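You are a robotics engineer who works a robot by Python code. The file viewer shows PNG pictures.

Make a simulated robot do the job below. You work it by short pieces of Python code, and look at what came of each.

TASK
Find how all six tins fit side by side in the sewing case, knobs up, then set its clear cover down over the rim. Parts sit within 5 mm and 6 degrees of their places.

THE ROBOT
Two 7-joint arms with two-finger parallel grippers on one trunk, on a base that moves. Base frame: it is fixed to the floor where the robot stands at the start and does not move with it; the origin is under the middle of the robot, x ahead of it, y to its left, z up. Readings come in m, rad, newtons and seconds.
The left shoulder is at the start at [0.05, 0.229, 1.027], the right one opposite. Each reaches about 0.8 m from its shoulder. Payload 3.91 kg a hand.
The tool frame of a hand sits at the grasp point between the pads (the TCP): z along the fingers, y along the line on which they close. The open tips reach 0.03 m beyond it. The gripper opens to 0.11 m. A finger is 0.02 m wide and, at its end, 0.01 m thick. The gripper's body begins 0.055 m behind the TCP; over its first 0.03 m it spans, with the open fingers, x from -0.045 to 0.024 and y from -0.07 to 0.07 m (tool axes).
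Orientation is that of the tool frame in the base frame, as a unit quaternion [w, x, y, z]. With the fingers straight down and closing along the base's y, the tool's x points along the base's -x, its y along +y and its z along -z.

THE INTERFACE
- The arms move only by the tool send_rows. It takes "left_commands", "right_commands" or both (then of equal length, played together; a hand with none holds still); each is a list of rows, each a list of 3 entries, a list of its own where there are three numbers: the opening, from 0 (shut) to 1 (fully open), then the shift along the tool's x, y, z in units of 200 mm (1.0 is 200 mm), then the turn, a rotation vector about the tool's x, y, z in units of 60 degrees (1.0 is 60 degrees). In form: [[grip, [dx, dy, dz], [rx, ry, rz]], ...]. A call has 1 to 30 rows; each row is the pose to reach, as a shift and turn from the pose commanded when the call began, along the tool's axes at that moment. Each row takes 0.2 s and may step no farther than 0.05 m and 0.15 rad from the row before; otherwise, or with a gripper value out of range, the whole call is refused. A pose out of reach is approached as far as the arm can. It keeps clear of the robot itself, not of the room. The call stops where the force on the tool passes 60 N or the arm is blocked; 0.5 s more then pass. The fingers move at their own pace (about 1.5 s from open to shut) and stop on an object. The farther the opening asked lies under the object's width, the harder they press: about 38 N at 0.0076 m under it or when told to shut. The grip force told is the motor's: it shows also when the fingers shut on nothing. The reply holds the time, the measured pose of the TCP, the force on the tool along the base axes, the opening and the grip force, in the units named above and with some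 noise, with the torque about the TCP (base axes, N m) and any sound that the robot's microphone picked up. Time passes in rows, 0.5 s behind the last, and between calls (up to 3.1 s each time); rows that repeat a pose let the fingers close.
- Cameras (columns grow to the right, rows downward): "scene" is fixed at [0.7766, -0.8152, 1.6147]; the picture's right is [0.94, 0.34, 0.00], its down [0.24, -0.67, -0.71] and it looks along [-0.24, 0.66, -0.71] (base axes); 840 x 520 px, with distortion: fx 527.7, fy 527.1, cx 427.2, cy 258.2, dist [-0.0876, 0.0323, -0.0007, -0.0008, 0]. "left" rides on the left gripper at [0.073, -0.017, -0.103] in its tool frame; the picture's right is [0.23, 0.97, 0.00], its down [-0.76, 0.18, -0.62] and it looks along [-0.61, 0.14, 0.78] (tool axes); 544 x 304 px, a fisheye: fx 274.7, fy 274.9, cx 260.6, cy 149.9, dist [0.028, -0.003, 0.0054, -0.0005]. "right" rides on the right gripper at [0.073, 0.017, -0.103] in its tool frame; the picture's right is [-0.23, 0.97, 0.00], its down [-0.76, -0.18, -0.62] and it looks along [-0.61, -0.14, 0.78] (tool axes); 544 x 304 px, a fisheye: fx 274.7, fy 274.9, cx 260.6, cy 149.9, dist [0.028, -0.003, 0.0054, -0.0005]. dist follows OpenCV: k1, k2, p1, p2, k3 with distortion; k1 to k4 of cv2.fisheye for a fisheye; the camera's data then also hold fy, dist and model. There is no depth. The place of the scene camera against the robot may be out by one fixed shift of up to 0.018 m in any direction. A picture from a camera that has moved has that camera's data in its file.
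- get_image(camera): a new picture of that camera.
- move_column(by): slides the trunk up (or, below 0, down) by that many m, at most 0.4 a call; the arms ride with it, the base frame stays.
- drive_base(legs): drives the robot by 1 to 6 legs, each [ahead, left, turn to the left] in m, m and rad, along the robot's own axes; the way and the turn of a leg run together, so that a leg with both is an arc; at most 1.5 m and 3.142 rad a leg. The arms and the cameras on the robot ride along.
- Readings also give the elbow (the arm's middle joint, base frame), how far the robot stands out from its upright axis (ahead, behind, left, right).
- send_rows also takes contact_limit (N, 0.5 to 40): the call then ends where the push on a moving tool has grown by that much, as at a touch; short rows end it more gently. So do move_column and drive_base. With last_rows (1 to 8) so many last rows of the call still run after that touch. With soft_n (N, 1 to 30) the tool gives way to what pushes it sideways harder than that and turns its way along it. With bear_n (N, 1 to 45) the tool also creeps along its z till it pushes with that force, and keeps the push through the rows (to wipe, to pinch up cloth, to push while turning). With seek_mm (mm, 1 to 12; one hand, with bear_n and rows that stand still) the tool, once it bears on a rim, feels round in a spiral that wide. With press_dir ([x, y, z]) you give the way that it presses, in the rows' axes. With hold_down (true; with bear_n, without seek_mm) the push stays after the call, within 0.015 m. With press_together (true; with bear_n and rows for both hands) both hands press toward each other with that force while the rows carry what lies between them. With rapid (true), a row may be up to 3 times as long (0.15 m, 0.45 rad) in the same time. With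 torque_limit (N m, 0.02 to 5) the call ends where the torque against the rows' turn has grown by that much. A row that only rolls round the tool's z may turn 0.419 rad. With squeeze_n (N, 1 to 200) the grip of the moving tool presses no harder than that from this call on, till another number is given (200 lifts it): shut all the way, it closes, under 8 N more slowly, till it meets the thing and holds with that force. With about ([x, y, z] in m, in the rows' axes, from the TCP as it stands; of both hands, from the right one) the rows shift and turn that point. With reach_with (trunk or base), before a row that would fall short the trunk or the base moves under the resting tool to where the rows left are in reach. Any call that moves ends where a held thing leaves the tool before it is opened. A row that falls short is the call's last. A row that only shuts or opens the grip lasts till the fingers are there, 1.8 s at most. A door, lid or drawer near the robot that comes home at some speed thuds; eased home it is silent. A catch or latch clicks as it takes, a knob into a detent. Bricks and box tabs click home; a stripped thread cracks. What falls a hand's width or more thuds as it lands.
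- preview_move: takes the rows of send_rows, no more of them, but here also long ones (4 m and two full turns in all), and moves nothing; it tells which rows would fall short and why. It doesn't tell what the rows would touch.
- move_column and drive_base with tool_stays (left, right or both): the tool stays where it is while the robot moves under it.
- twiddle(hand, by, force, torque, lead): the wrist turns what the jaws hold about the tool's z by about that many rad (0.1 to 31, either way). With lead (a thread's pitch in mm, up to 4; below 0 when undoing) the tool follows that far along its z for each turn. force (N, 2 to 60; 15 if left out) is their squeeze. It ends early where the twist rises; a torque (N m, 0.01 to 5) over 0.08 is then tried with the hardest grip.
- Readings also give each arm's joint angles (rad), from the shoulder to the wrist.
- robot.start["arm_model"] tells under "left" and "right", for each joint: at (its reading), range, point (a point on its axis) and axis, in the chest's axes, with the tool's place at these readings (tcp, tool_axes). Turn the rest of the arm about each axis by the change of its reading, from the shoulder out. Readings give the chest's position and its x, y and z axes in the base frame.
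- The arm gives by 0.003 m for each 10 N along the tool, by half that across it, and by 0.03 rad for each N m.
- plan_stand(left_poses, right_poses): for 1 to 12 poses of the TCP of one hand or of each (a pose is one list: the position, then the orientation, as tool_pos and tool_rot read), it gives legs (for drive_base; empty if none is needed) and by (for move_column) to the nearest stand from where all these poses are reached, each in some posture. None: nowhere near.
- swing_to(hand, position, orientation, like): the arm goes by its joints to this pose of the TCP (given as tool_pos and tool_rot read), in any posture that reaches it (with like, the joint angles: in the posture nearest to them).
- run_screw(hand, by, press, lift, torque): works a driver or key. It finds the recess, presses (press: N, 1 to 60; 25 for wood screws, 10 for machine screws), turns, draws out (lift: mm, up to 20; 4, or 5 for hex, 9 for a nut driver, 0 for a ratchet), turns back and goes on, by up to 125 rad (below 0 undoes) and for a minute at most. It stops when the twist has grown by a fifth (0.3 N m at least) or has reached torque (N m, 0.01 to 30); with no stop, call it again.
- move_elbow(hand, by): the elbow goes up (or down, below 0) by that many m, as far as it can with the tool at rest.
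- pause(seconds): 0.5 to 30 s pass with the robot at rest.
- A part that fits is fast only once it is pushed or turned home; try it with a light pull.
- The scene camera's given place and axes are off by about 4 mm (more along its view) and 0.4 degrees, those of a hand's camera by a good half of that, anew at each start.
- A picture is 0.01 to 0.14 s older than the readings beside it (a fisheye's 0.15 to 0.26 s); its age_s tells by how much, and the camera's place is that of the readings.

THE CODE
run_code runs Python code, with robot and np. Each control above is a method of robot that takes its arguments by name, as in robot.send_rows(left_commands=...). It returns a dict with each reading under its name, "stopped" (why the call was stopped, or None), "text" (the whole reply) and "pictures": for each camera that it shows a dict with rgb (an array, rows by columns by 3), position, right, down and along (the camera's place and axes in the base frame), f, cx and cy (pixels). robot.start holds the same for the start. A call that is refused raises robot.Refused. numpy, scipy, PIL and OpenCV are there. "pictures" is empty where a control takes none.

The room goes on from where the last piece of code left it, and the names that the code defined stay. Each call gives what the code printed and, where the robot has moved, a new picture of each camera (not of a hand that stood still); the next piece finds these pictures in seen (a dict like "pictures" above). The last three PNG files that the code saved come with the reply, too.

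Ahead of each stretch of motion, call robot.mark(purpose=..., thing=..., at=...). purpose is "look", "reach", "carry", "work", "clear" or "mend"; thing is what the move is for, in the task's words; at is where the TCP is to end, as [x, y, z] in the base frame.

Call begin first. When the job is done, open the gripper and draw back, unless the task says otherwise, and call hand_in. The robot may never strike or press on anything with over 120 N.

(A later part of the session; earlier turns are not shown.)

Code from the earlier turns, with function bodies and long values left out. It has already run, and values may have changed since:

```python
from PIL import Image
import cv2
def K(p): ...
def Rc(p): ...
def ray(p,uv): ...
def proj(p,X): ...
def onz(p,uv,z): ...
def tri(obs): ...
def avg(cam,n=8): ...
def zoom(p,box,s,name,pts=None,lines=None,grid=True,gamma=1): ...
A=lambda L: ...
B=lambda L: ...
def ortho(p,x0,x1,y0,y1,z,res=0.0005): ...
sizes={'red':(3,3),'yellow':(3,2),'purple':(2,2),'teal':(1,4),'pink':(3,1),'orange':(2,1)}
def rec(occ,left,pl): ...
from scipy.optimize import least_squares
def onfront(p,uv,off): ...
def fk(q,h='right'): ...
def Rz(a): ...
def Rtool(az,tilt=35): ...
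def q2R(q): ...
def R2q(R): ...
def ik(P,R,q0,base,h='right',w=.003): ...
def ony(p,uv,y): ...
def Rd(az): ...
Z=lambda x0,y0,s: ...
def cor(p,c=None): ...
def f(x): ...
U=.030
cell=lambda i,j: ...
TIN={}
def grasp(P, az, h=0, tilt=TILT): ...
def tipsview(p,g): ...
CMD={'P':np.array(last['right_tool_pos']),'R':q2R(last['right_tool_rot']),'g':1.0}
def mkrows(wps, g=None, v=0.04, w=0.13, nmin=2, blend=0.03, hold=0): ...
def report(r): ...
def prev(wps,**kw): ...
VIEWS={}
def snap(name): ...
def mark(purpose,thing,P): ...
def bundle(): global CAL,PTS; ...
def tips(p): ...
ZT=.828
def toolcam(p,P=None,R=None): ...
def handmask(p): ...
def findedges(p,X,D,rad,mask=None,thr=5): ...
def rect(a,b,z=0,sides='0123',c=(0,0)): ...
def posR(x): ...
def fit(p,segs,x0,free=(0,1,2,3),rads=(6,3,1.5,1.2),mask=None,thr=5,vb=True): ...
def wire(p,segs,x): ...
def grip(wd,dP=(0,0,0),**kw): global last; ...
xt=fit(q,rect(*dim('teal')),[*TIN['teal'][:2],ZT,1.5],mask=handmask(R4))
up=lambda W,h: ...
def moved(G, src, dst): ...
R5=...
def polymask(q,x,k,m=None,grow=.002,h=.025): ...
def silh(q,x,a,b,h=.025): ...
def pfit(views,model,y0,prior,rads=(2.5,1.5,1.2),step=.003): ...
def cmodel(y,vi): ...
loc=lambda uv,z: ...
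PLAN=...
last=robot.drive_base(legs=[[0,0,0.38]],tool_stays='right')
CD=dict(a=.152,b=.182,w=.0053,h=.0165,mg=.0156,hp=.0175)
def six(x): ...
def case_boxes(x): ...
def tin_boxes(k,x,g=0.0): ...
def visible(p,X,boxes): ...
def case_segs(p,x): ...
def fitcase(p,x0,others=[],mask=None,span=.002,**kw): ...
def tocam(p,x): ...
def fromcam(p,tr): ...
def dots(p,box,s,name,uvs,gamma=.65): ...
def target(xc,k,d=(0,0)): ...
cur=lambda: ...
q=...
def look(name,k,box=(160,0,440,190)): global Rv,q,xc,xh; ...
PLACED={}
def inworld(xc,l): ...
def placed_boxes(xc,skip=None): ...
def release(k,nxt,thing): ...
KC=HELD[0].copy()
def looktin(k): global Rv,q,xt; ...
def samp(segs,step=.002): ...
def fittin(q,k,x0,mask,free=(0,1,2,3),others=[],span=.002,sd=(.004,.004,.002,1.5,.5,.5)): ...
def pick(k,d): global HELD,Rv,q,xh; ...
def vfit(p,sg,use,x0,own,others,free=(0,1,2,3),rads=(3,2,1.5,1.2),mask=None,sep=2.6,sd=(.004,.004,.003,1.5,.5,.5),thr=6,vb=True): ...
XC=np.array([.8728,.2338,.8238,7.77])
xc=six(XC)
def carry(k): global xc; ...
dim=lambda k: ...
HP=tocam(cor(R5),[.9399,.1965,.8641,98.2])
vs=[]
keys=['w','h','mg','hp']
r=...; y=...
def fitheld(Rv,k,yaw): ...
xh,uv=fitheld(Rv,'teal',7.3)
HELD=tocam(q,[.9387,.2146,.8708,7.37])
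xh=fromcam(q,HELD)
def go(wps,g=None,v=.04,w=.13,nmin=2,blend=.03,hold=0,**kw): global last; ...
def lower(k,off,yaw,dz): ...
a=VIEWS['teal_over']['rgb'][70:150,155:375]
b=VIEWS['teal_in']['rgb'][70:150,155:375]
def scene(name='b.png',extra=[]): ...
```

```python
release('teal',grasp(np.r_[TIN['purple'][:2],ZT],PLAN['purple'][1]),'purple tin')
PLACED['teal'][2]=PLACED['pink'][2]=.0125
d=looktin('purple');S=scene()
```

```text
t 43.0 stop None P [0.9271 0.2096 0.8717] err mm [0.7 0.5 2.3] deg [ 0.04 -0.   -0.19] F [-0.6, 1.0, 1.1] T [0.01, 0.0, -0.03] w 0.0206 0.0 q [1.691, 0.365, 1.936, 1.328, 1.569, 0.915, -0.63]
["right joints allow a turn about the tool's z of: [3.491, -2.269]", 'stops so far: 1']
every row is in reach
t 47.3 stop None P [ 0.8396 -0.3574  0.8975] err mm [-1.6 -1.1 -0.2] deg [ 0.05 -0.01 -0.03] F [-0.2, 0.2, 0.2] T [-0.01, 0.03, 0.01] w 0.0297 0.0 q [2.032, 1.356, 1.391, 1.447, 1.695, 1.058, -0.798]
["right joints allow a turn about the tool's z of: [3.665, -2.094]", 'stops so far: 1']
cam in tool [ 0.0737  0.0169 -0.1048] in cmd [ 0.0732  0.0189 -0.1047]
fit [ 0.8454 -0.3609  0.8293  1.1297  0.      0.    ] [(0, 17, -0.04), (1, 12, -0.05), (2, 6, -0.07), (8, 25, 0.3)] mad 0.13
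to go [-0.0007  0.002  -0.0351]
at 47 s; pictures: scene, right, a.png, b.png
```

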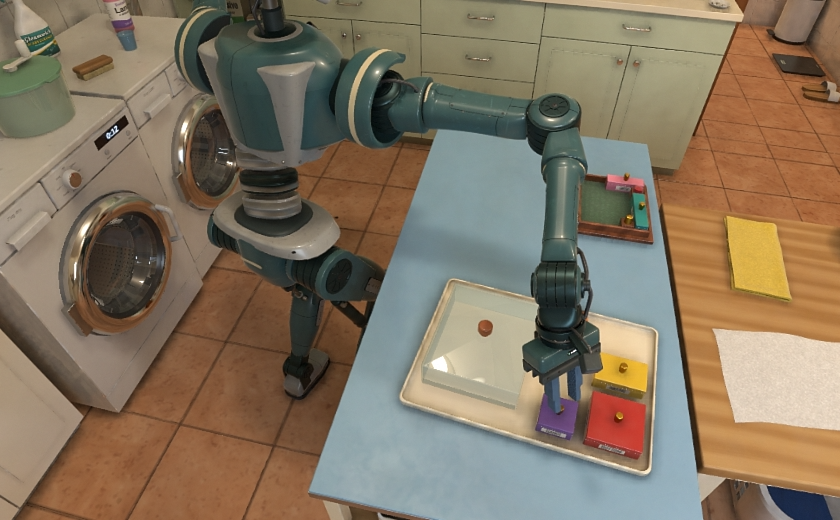

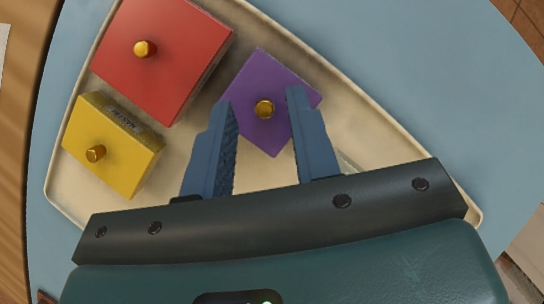

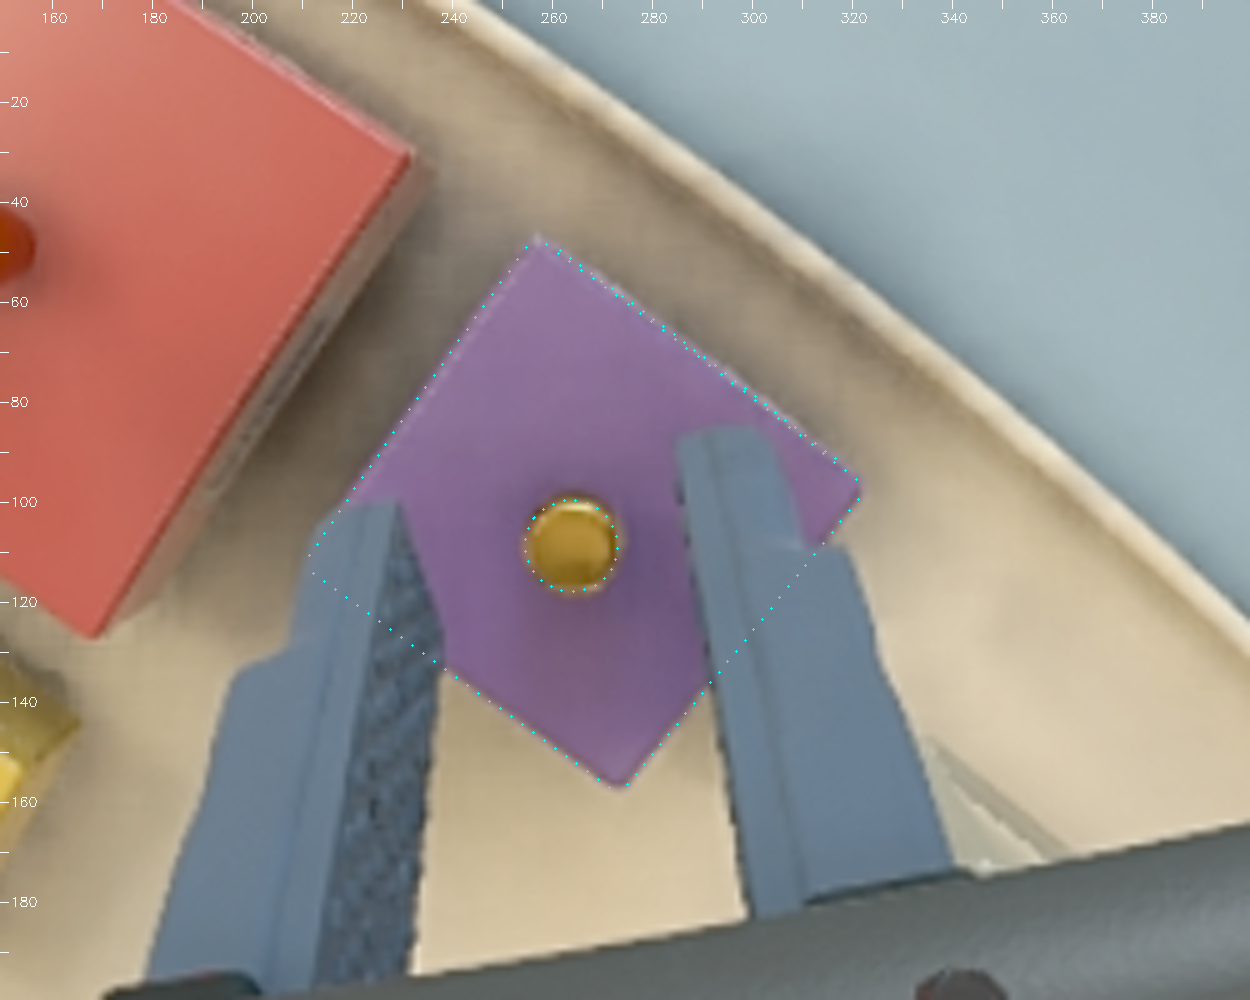

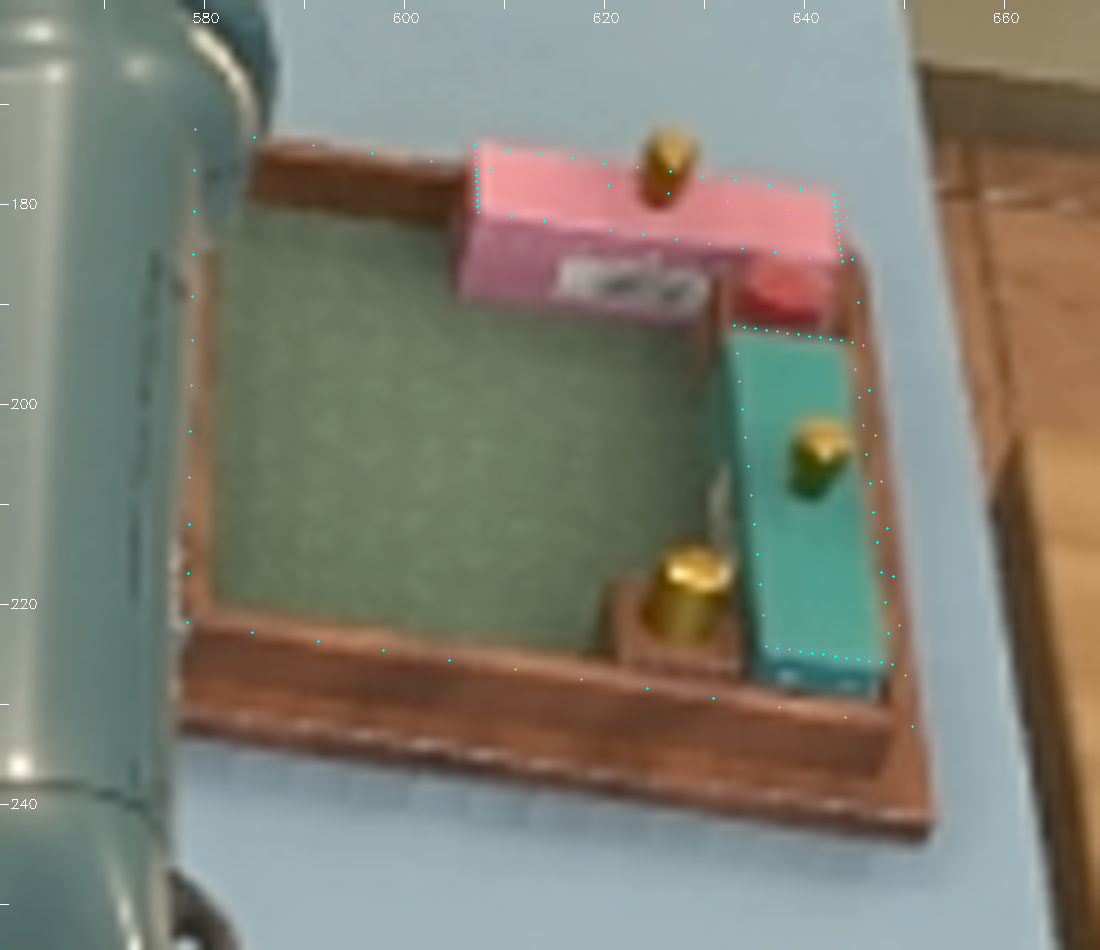

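```python
for k in('red','yellow'):
    x_,_=fittin(q,k,[*TIN[k][:2],ZT,TIN[k][2]],handmask(Rv));TIN[k][2]=x_[3]
def pick(k,d):
    global q,xh,Rv,HELD
    W=(CMD['P']+d+[0,0,.0005],CMD['R']);mark('reach',k+' tin',W[0])
    go([(W[0]+[0,0,.02],W[1]),W],v=.018,blend=.008);grip(0,squeeze_n=38)
    Rv=snap(k+'_grip');q=cor(Rv);xh,uv=fitheld(Rv,k,xt[3]);HELD=tocam(q,xh);print(HELD[0],KC)
    dots(Rv,(150,0,400,200),5,'c.png',[uv]);return .009<last['right_grip_width']<.014
if pick('purple',d): carry('purple')
```

```text
fit [ 0.9398 -0.343   0.8277  1.0184  0.      0.    ] [(0, 29, -0.04), (1, 41, -0.07), (2, 41, 0.06), (8, 17, 0.57)] mad 0.07
fit [ 0.9367 -0.2449  0.8288  1.1874  0.      0.    ] [(0, 24, 0.09), (1, 39, -0.17), (2, 23, 0.07), (3, 40, -0.17), (8, 25, 0.08)] mad 0.17
t 48.4 stop None P [ 0.8407 -0.354   0.8651] err mm [0.2 0.3 2. ] deg [ 0.05 -0.01 -0.03] F [0.1, 0.7, 0.9] T [0.0, 0.04, -0.04] w 0.0297 0.0 q [2.065, 1.382, 1.466, 1.428, 1.691, 0.953, -0.824]
["right joints allow a turn about the tool's z of: [3.84, -2.094]", 'stops so far: 1']
t 49.2 stop None P [ 0.8405 -0.3541  0.8651] err mm [-0.   0.2  2. ] deg [ 0.05 -0.01 -0.03] F [0.9, 0.0, 1.2] T [-0.02, -0.04, 0.0] w 0.0117 37.9 q [2.065, 1.382, 1.466, 1.429, 1.691, 0.953, -0.824]
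["right joints allow a turn about the tool's z of: [3.84, -2.094]", 'stops so far: 1']
cam in tool [ 0.0739  0.0176 -0.1038] in cmd [ 0.0745  0.0176 -0.1057]
fit [ 0.847  -0.3604  0.831   0.9231  0.      0.    ] [(0, 27, 0.01), (1, 3, -0.16), (2, 8, 0.11), (3, 28, -0.1), (4, 2, 1.03)] mad 0.14
[ 0.001  -0.023   0.1591] [ 0.0013 -0.0226  0.1589]
every row is in reach
t 53.7 stop None P [0.8801 0.2592 0.9058] err mm [1.8 0.9 4.2] deg [-0.13 -0.08 -0.25] F [0.0, 0.2, -0.2] T [-0.05, -0.02, -0.02] w 0.0117 37.9 q [1.813, 0.288, 1.937, 1.421, 1.62, 1.086, -1.353]
["right joints allow a turn about the tool's z of: [4.363, -1.571]", 'stops so far: 1']
cam in tool [ 0.073   0.0174 -0.1028] in cmd [ 0.0761  0.0182 -0.1062]
held [ 0.8851  0.2663  0.8704 97.7021 -0.03   -0.1017]
fit [0.8722 0.2347 0.823  8.3183 0.     0.    ] [(0, 15, -0.94), (1, 28, 0.21), (2, 20, 0.2), (4, 77, 0.32), (5, 48, -0.29), (6, 23, -0.17), (9, 20, 0.15), (10, 19, -0.05), (12, 78, 0.09), (13, 72, -0.78), (15, 1, 0.65)] mad 0.33
off mm [ 2.4 -0.7 47.4] yaw -0.62
fit [ 0.8851  0.2661  0.8708 97.7326  0.      0.    ] [(0, 23, 0.16), (1, 3, -0.08), (2, 8, 0.13), (3, 28, -0.13), (4, 4, 0.36)] mad 0.26
at 54 s; pictures: scene, right, c.png, a.png, b.png
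```

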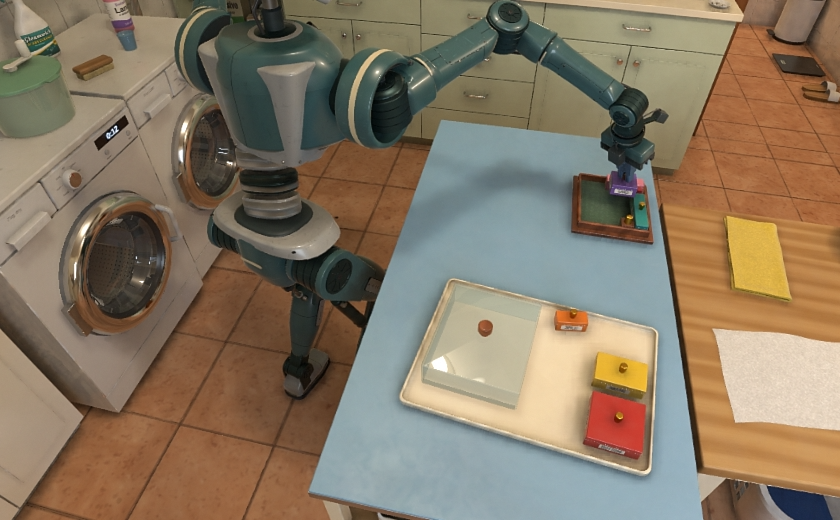

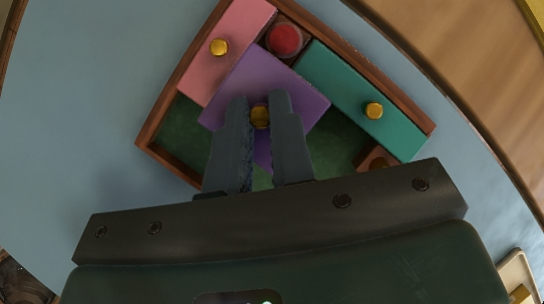

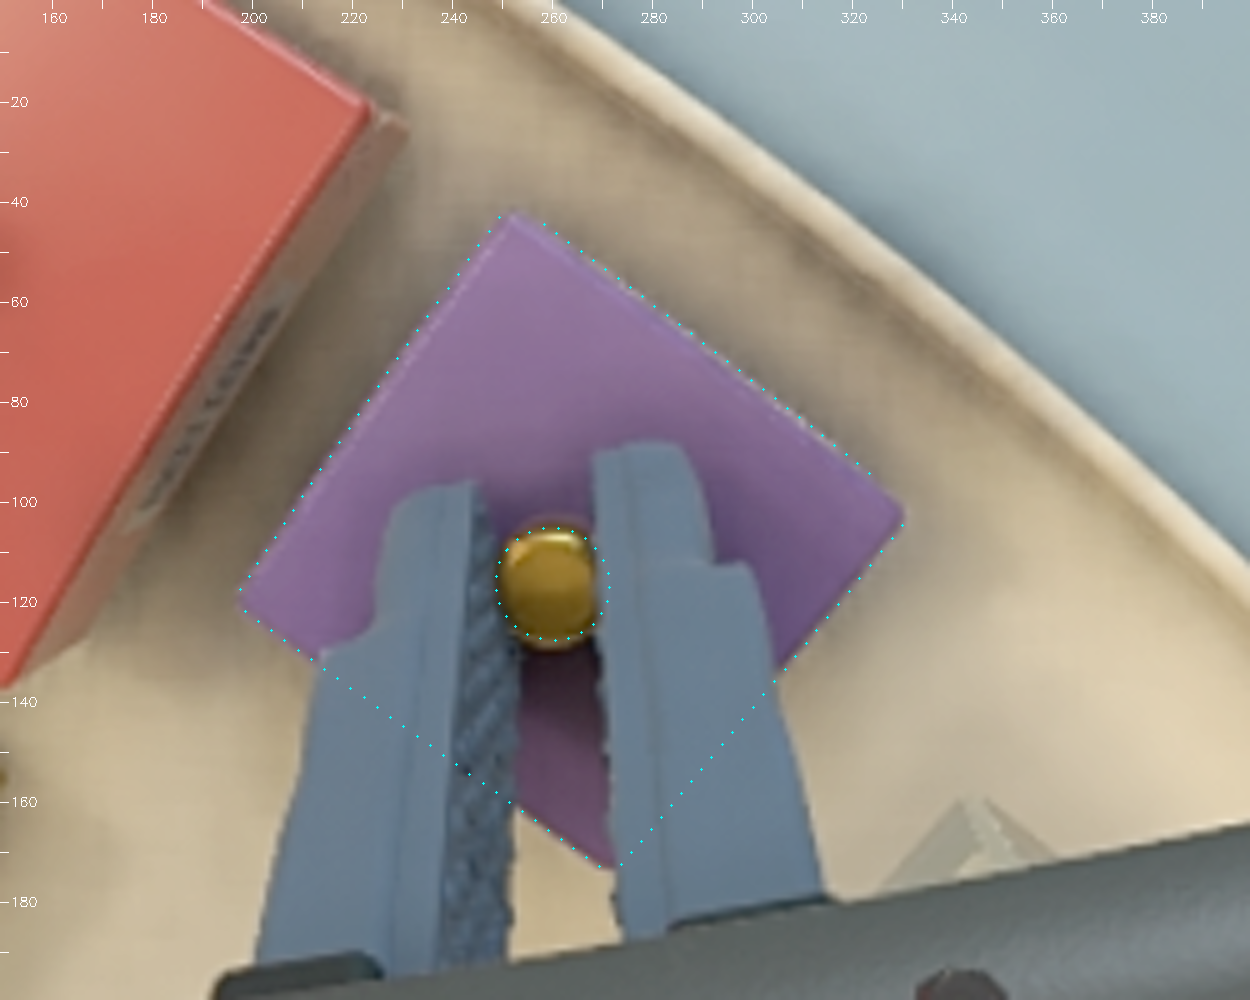

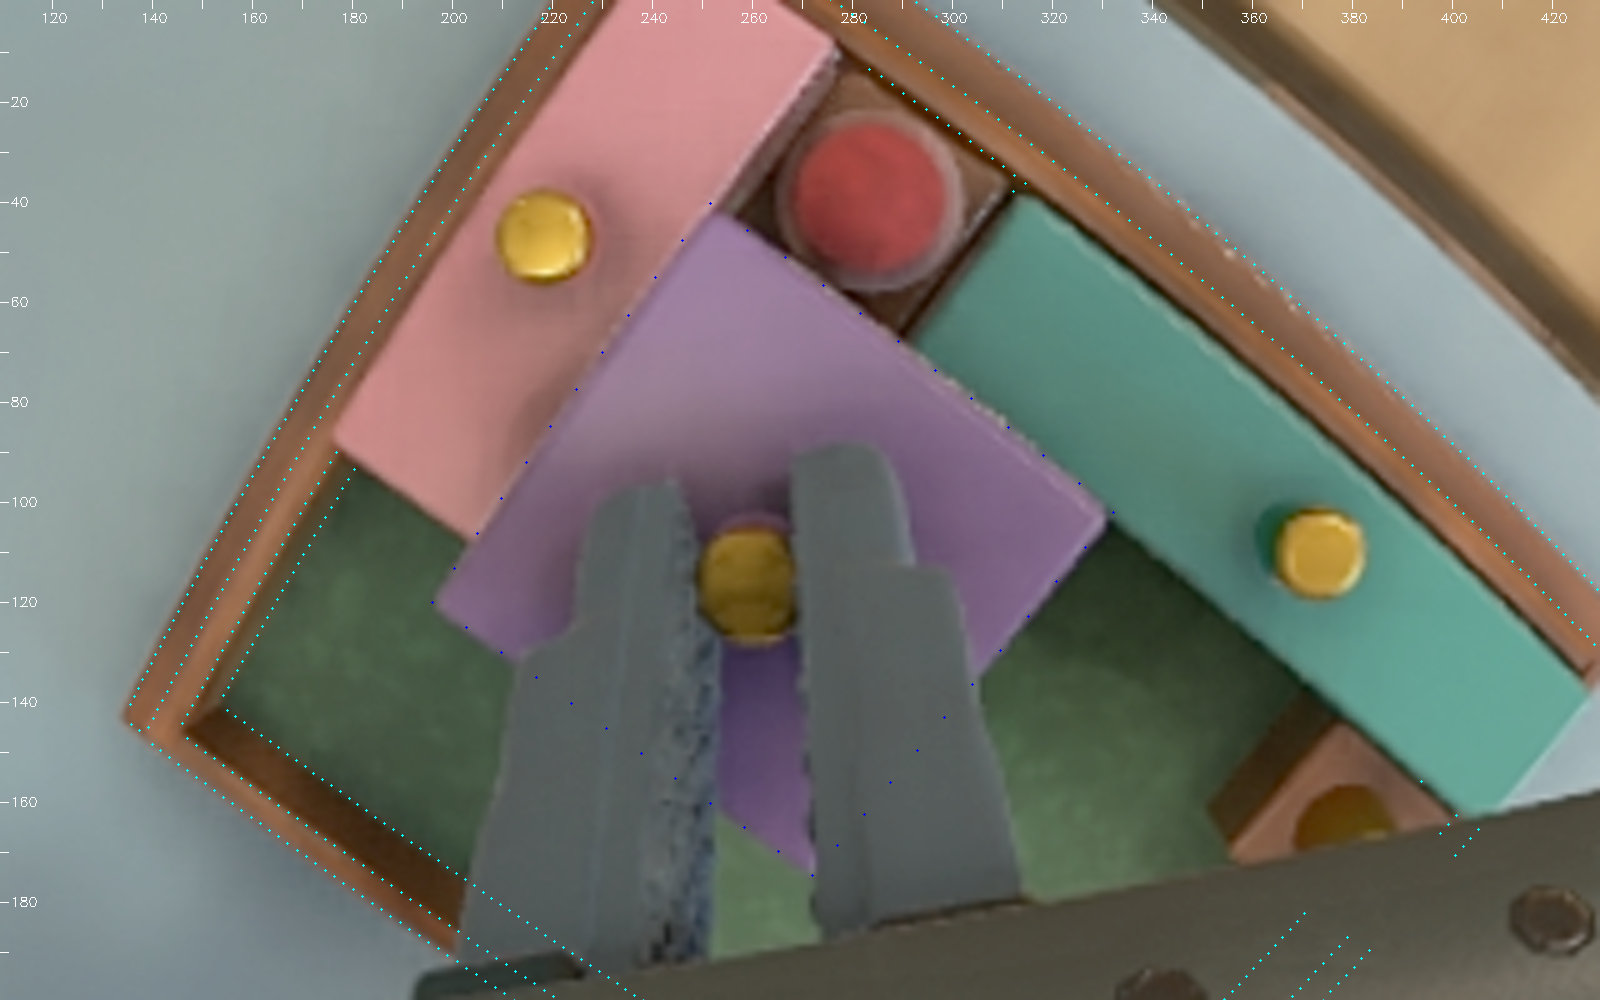

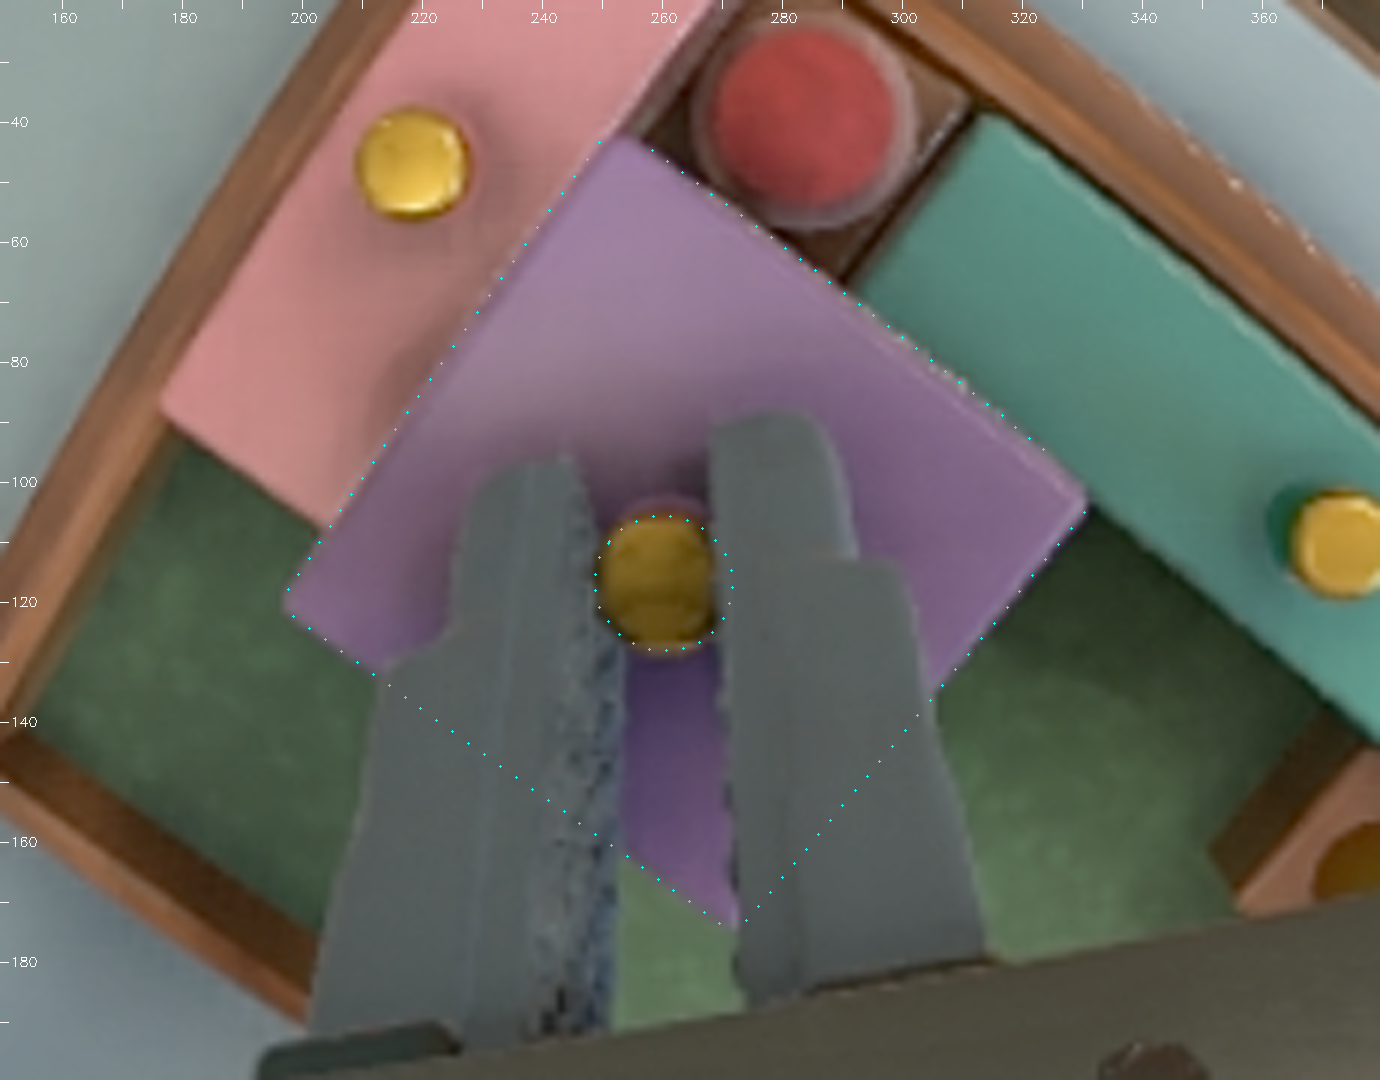

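```python
def neigh(held=None,box=(110,0,440,200)):
    uvs=[]
    for k,l in PLACED.items():
        oth=placed_boxes(xc,k)+(tin_boxes(held,xh,.0015) if held else [])
        try: x,uv=fittin(q,k,inworld(xc,l),handmask(Rv),others=oth,span=.001)
        except Exception as e: print(k,'not seen');continue
        (i,j),_,rot=PLAN[k];l2=np.r_[Rz(-xc[3])@(x[:3]-xc[:3]),x[3]-xc[3]];uvs.append(uv)
        print('  ',k,((l2[:3]-[(i-2)*U,(j-2.5)*U,0])*1e3).round(1),round(l2[3]-rot,2))
    dots(Rv,box,5,'b.png',uvs)
neigh('purple');S=scene('c.png')
```

```text
fit [0.8916 0.3143 0.835  7.963  0.     0.    ] [(0, 2, 0.06), (1, 35, 0.09), (2, 11, -0.03), (3, 12, -0.05), (8, 17, -0.03)] mad 0.1
   pink [ 0.8  0.9 12.1] -0.36
fit [0.9347 0.2142 0.8382 8.3889 0.     0.    ] [(0, 56, -0.1), (2, 30, -0.01), (8, 19, 0.28)] mad 0.11
   teal [-1.1  0.6 15.2] 0.07
at 54 s; pictures: b.png, c.png
```

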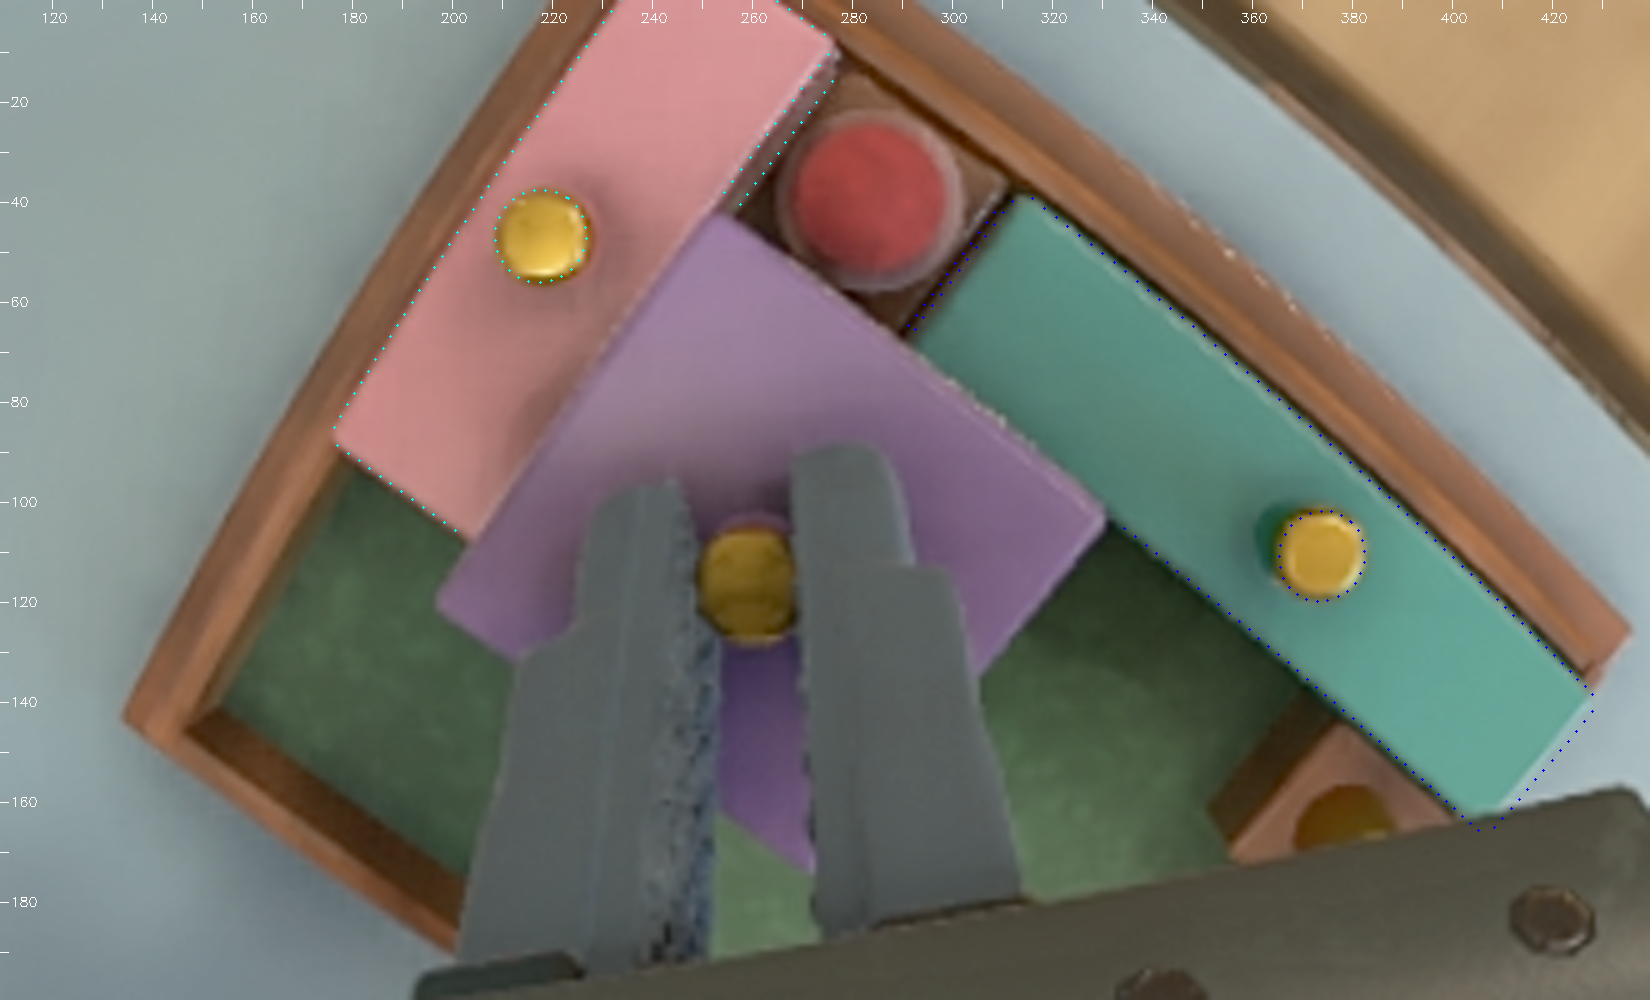

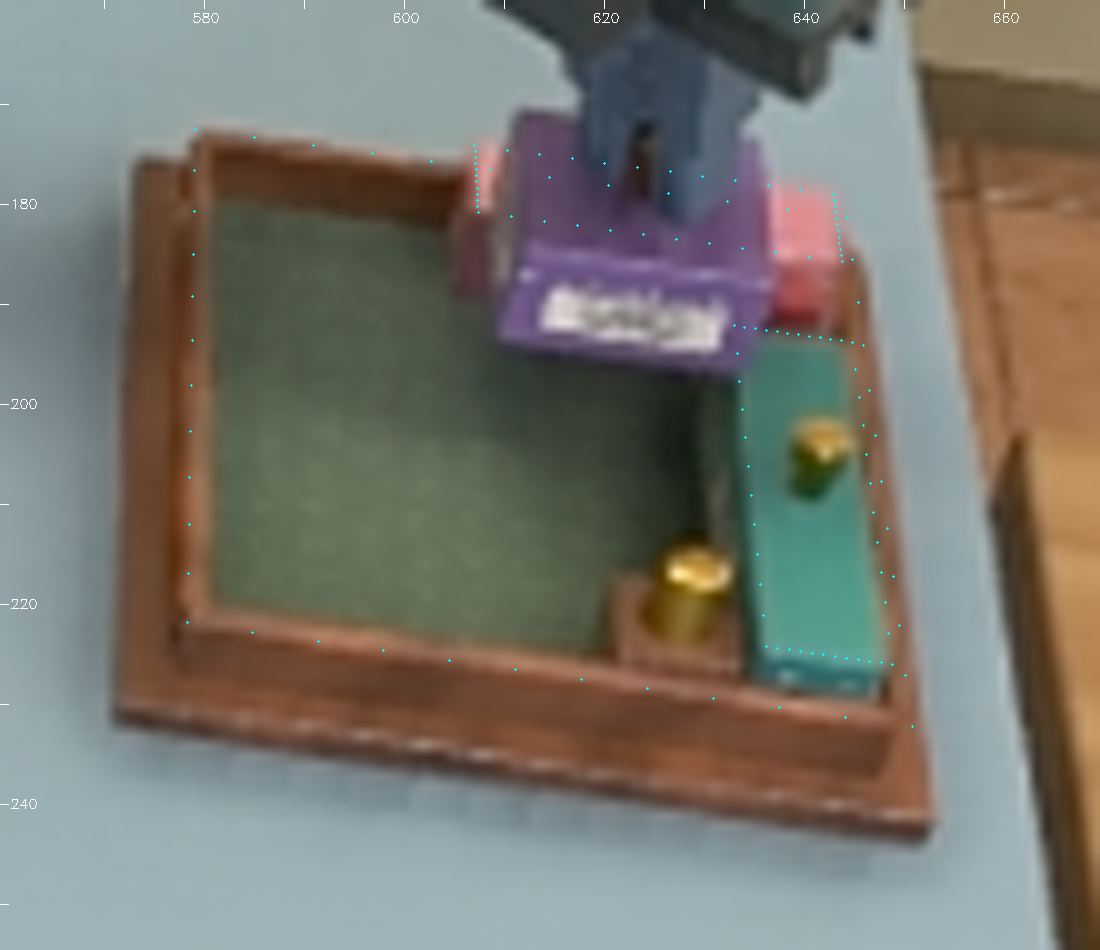

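```python
PLACED['teal'][:2]=[.0588,-.0297];PLACED['pink'][:2]=[.0307,.0752]
lower('purple',(3.1,-.7),-.5,.034);neigh('purple')
```

```text
t 55.7 stop None P [0.8775 0.2592 0.8708] err mm [2.3 0.7 3.2] deg [-0.05  0.04 -0.11] F [-0.3, 0.1, 3.2] T [0.01, 0.09, 0.02] w 0.0117 37.5 q [1.754, 0.305, 1.998, 1.408, 1.676, 1.042, -1.395]
["right joints allow a turn about the tool's z of: [4.363, -1.571]", 'stops so far: 1']
cam in tool [ 0.0735  0.0181 -0.1043] in cmd [ 0.0764  0.0198 -0.1066]
held [ 0.8837  0.2656  0.8369 98.1608 -0.1117 -0.2212]
fit [0.8726 0.2347 0.8229 8.2508 0.     0.    ] [(0, 42, 0.2), (1, 26, 0.13), (2, 19, 0.2), (4, 59, -0.18), (5, 52, 0.08), (6, 19, -0.17), (7, 2, 0.62), (9, 23, 0.19), (10, 22, -0.05), (12, 54, -0.3), (13, 51, -0.68)] mad 0.3
off mm [ 0.4 -0.9 14. ] yaw -0.09
fit [0.8932 0.3134 0.8362 7.6091 0.     0.    ] [(1, 31, 0.0), (2, 13, 0.05), (3, 40, -0.13), (8, 19, -0.31)] mad 0.13
   pink [ 1.7 -0.1 13.3] -0.64
fit [0.9354 0.2128 0.8377 7.8164 0.     0.    ] [(0, 53, -0.05), (1, 1, 0.17), (8, 15, 0.23)] mad 0.13
   teal [-1.  -0.7 14.8] -0.43
at 56 s; pictures: scene, right, a.png, b.png
```

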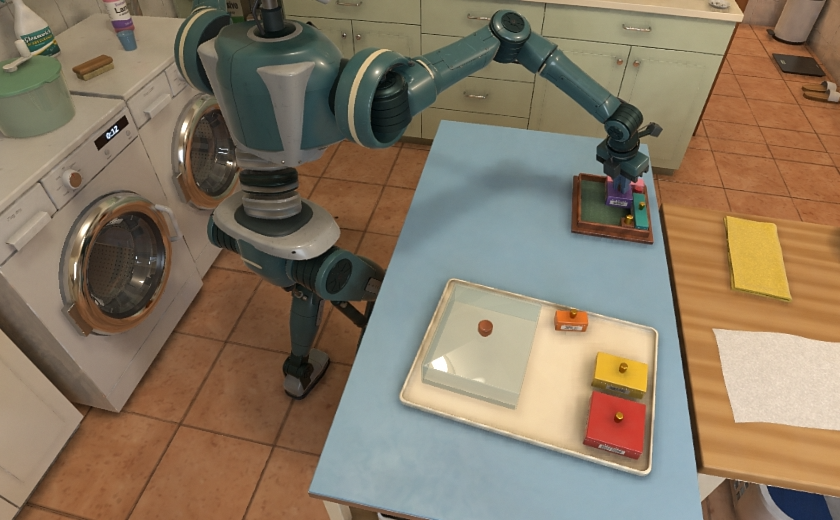

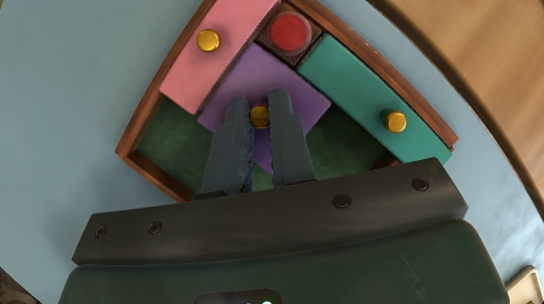

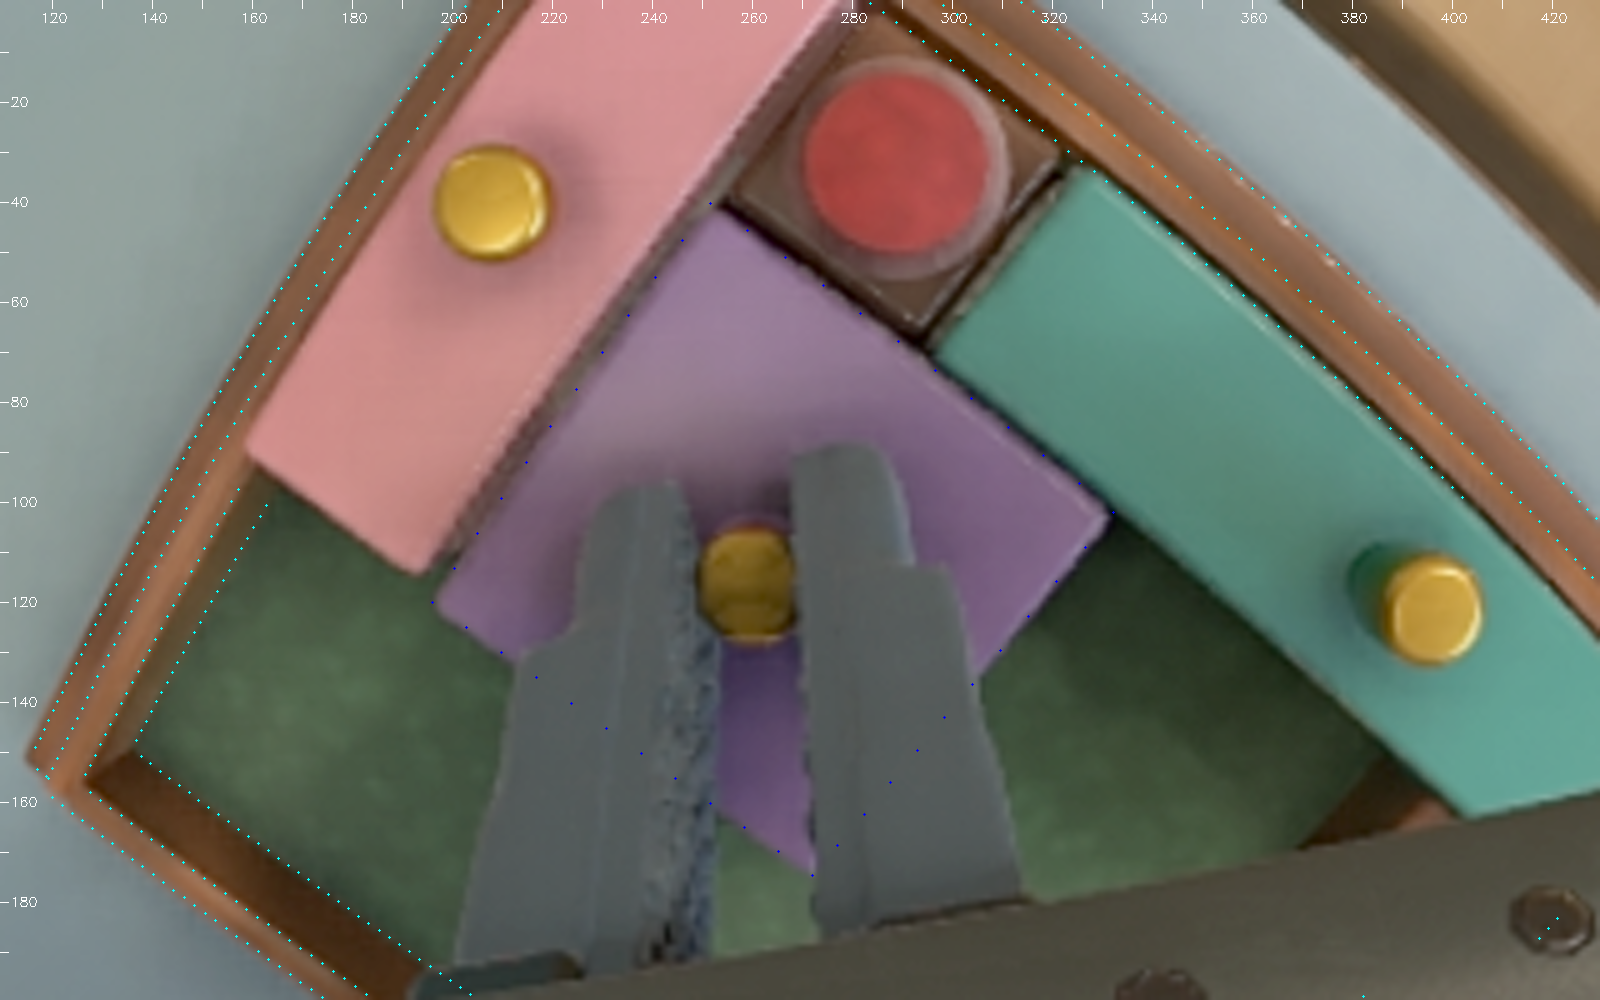

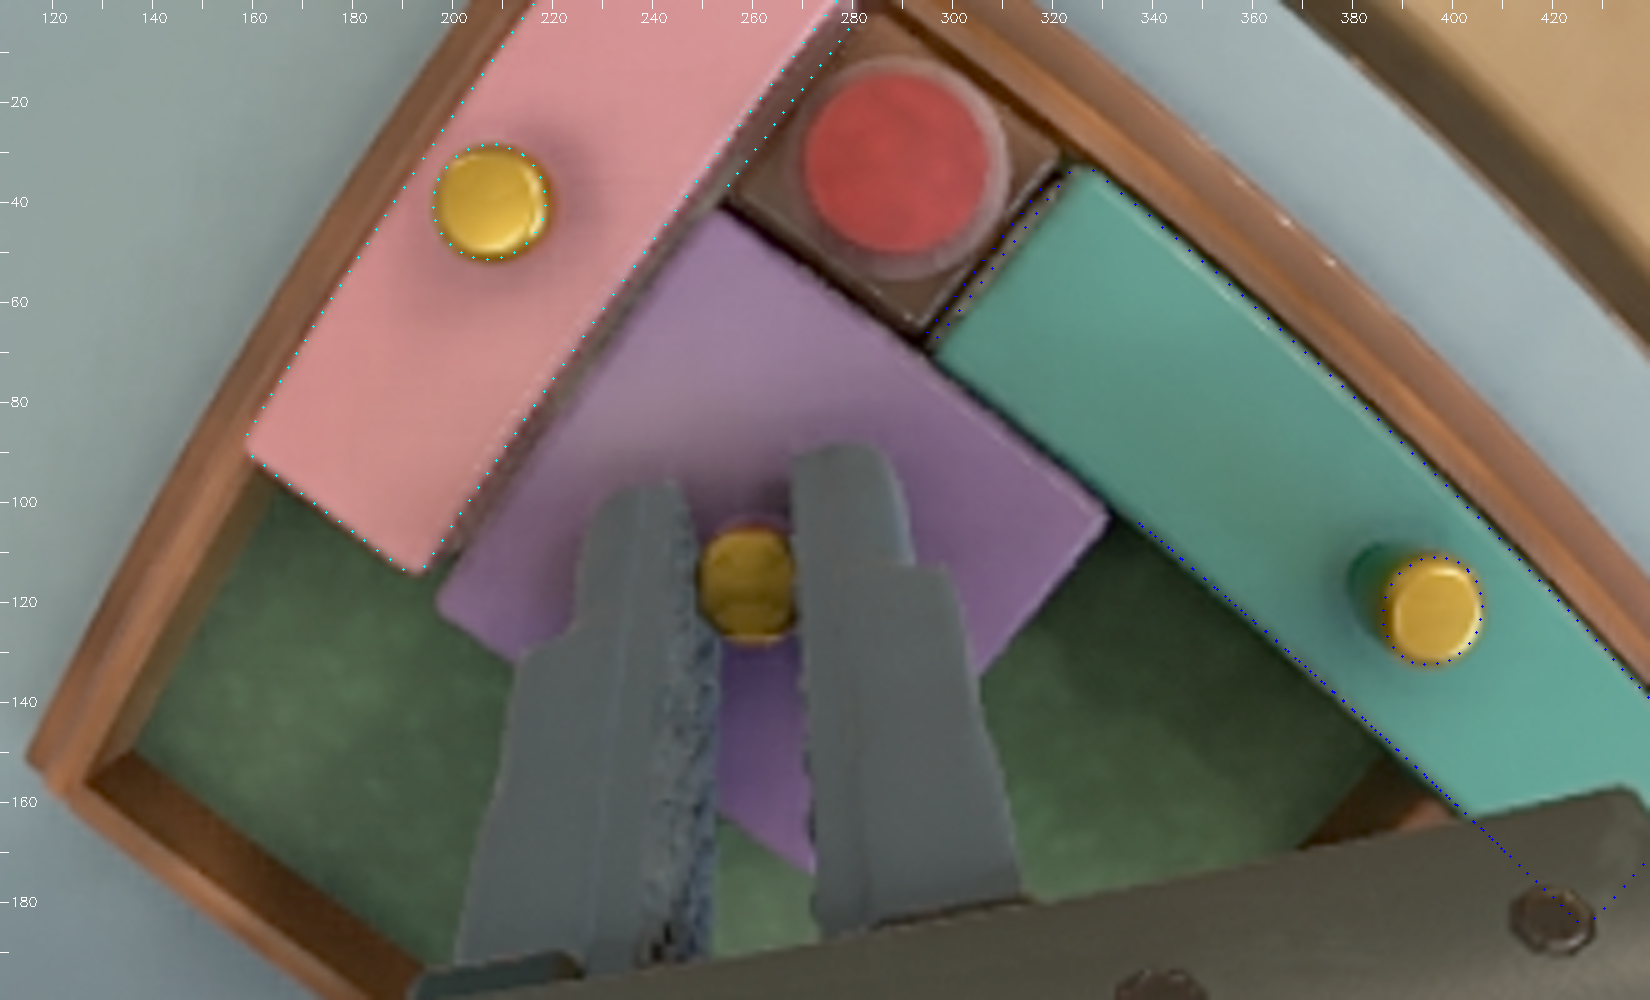

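```python
PLAN['orange']=((3,1.5),-38,90)
release('purple',grasp(np.r_[TIN['orange'][:2],ZT-.002],PLAN['orange'][1]),'orange tin')
PLACED['purple'][2]=.013
d=looktin('orange')
```

```text
t 56.7 stop None P [0.8775 0.2592 0.8708] err mm [2.3 0.7 3.2] deg [-0.05  0.04 -0.11] F [-0.3, 0.1, -0.8] T [-0.01, 0.02, -0.01] w 0.0217 0.1 q [1.756, 0.305, 1.997, 1.41, 1.676, 1.042, -1.395]
["right joints allow a turn about the tool's z of: [4.363, -1.571]", 'stops so far: 1']
every row is in reach
t 60.7 stop None P [ 0.8301 -0.1483  0.8966] err mm [0.9 0.4 0.9] deg [ 0.05 -0.14 -0.17] F [0.1, -0.2, 0.5] T [-0.04, 0.01, 0.0] w 0.0304 0.0 q [1.868, 0.738, 1.709, 1.925, 1.714, 0.894, -0.689]
["right joints allow a turn about the tool's z of: [3.665, -2.443]", 'stops so far: 1']
cam in tool [ 0.0744  0.0182 -0.1035] in cmd [ 0.0749  0.0177 -0.1043]
fit [ 0.8353 -0.1535  0.8221 16.306   0.      0.    ] [(0, 6, -0.15), (1, 18, 0.06), (3, 15, 0.06), (8, 24, 0.44)] mad 0.2
to go [-0.0016  0.0021 -0.0404]
at 61 s; pictures: scene, right, a.png
```

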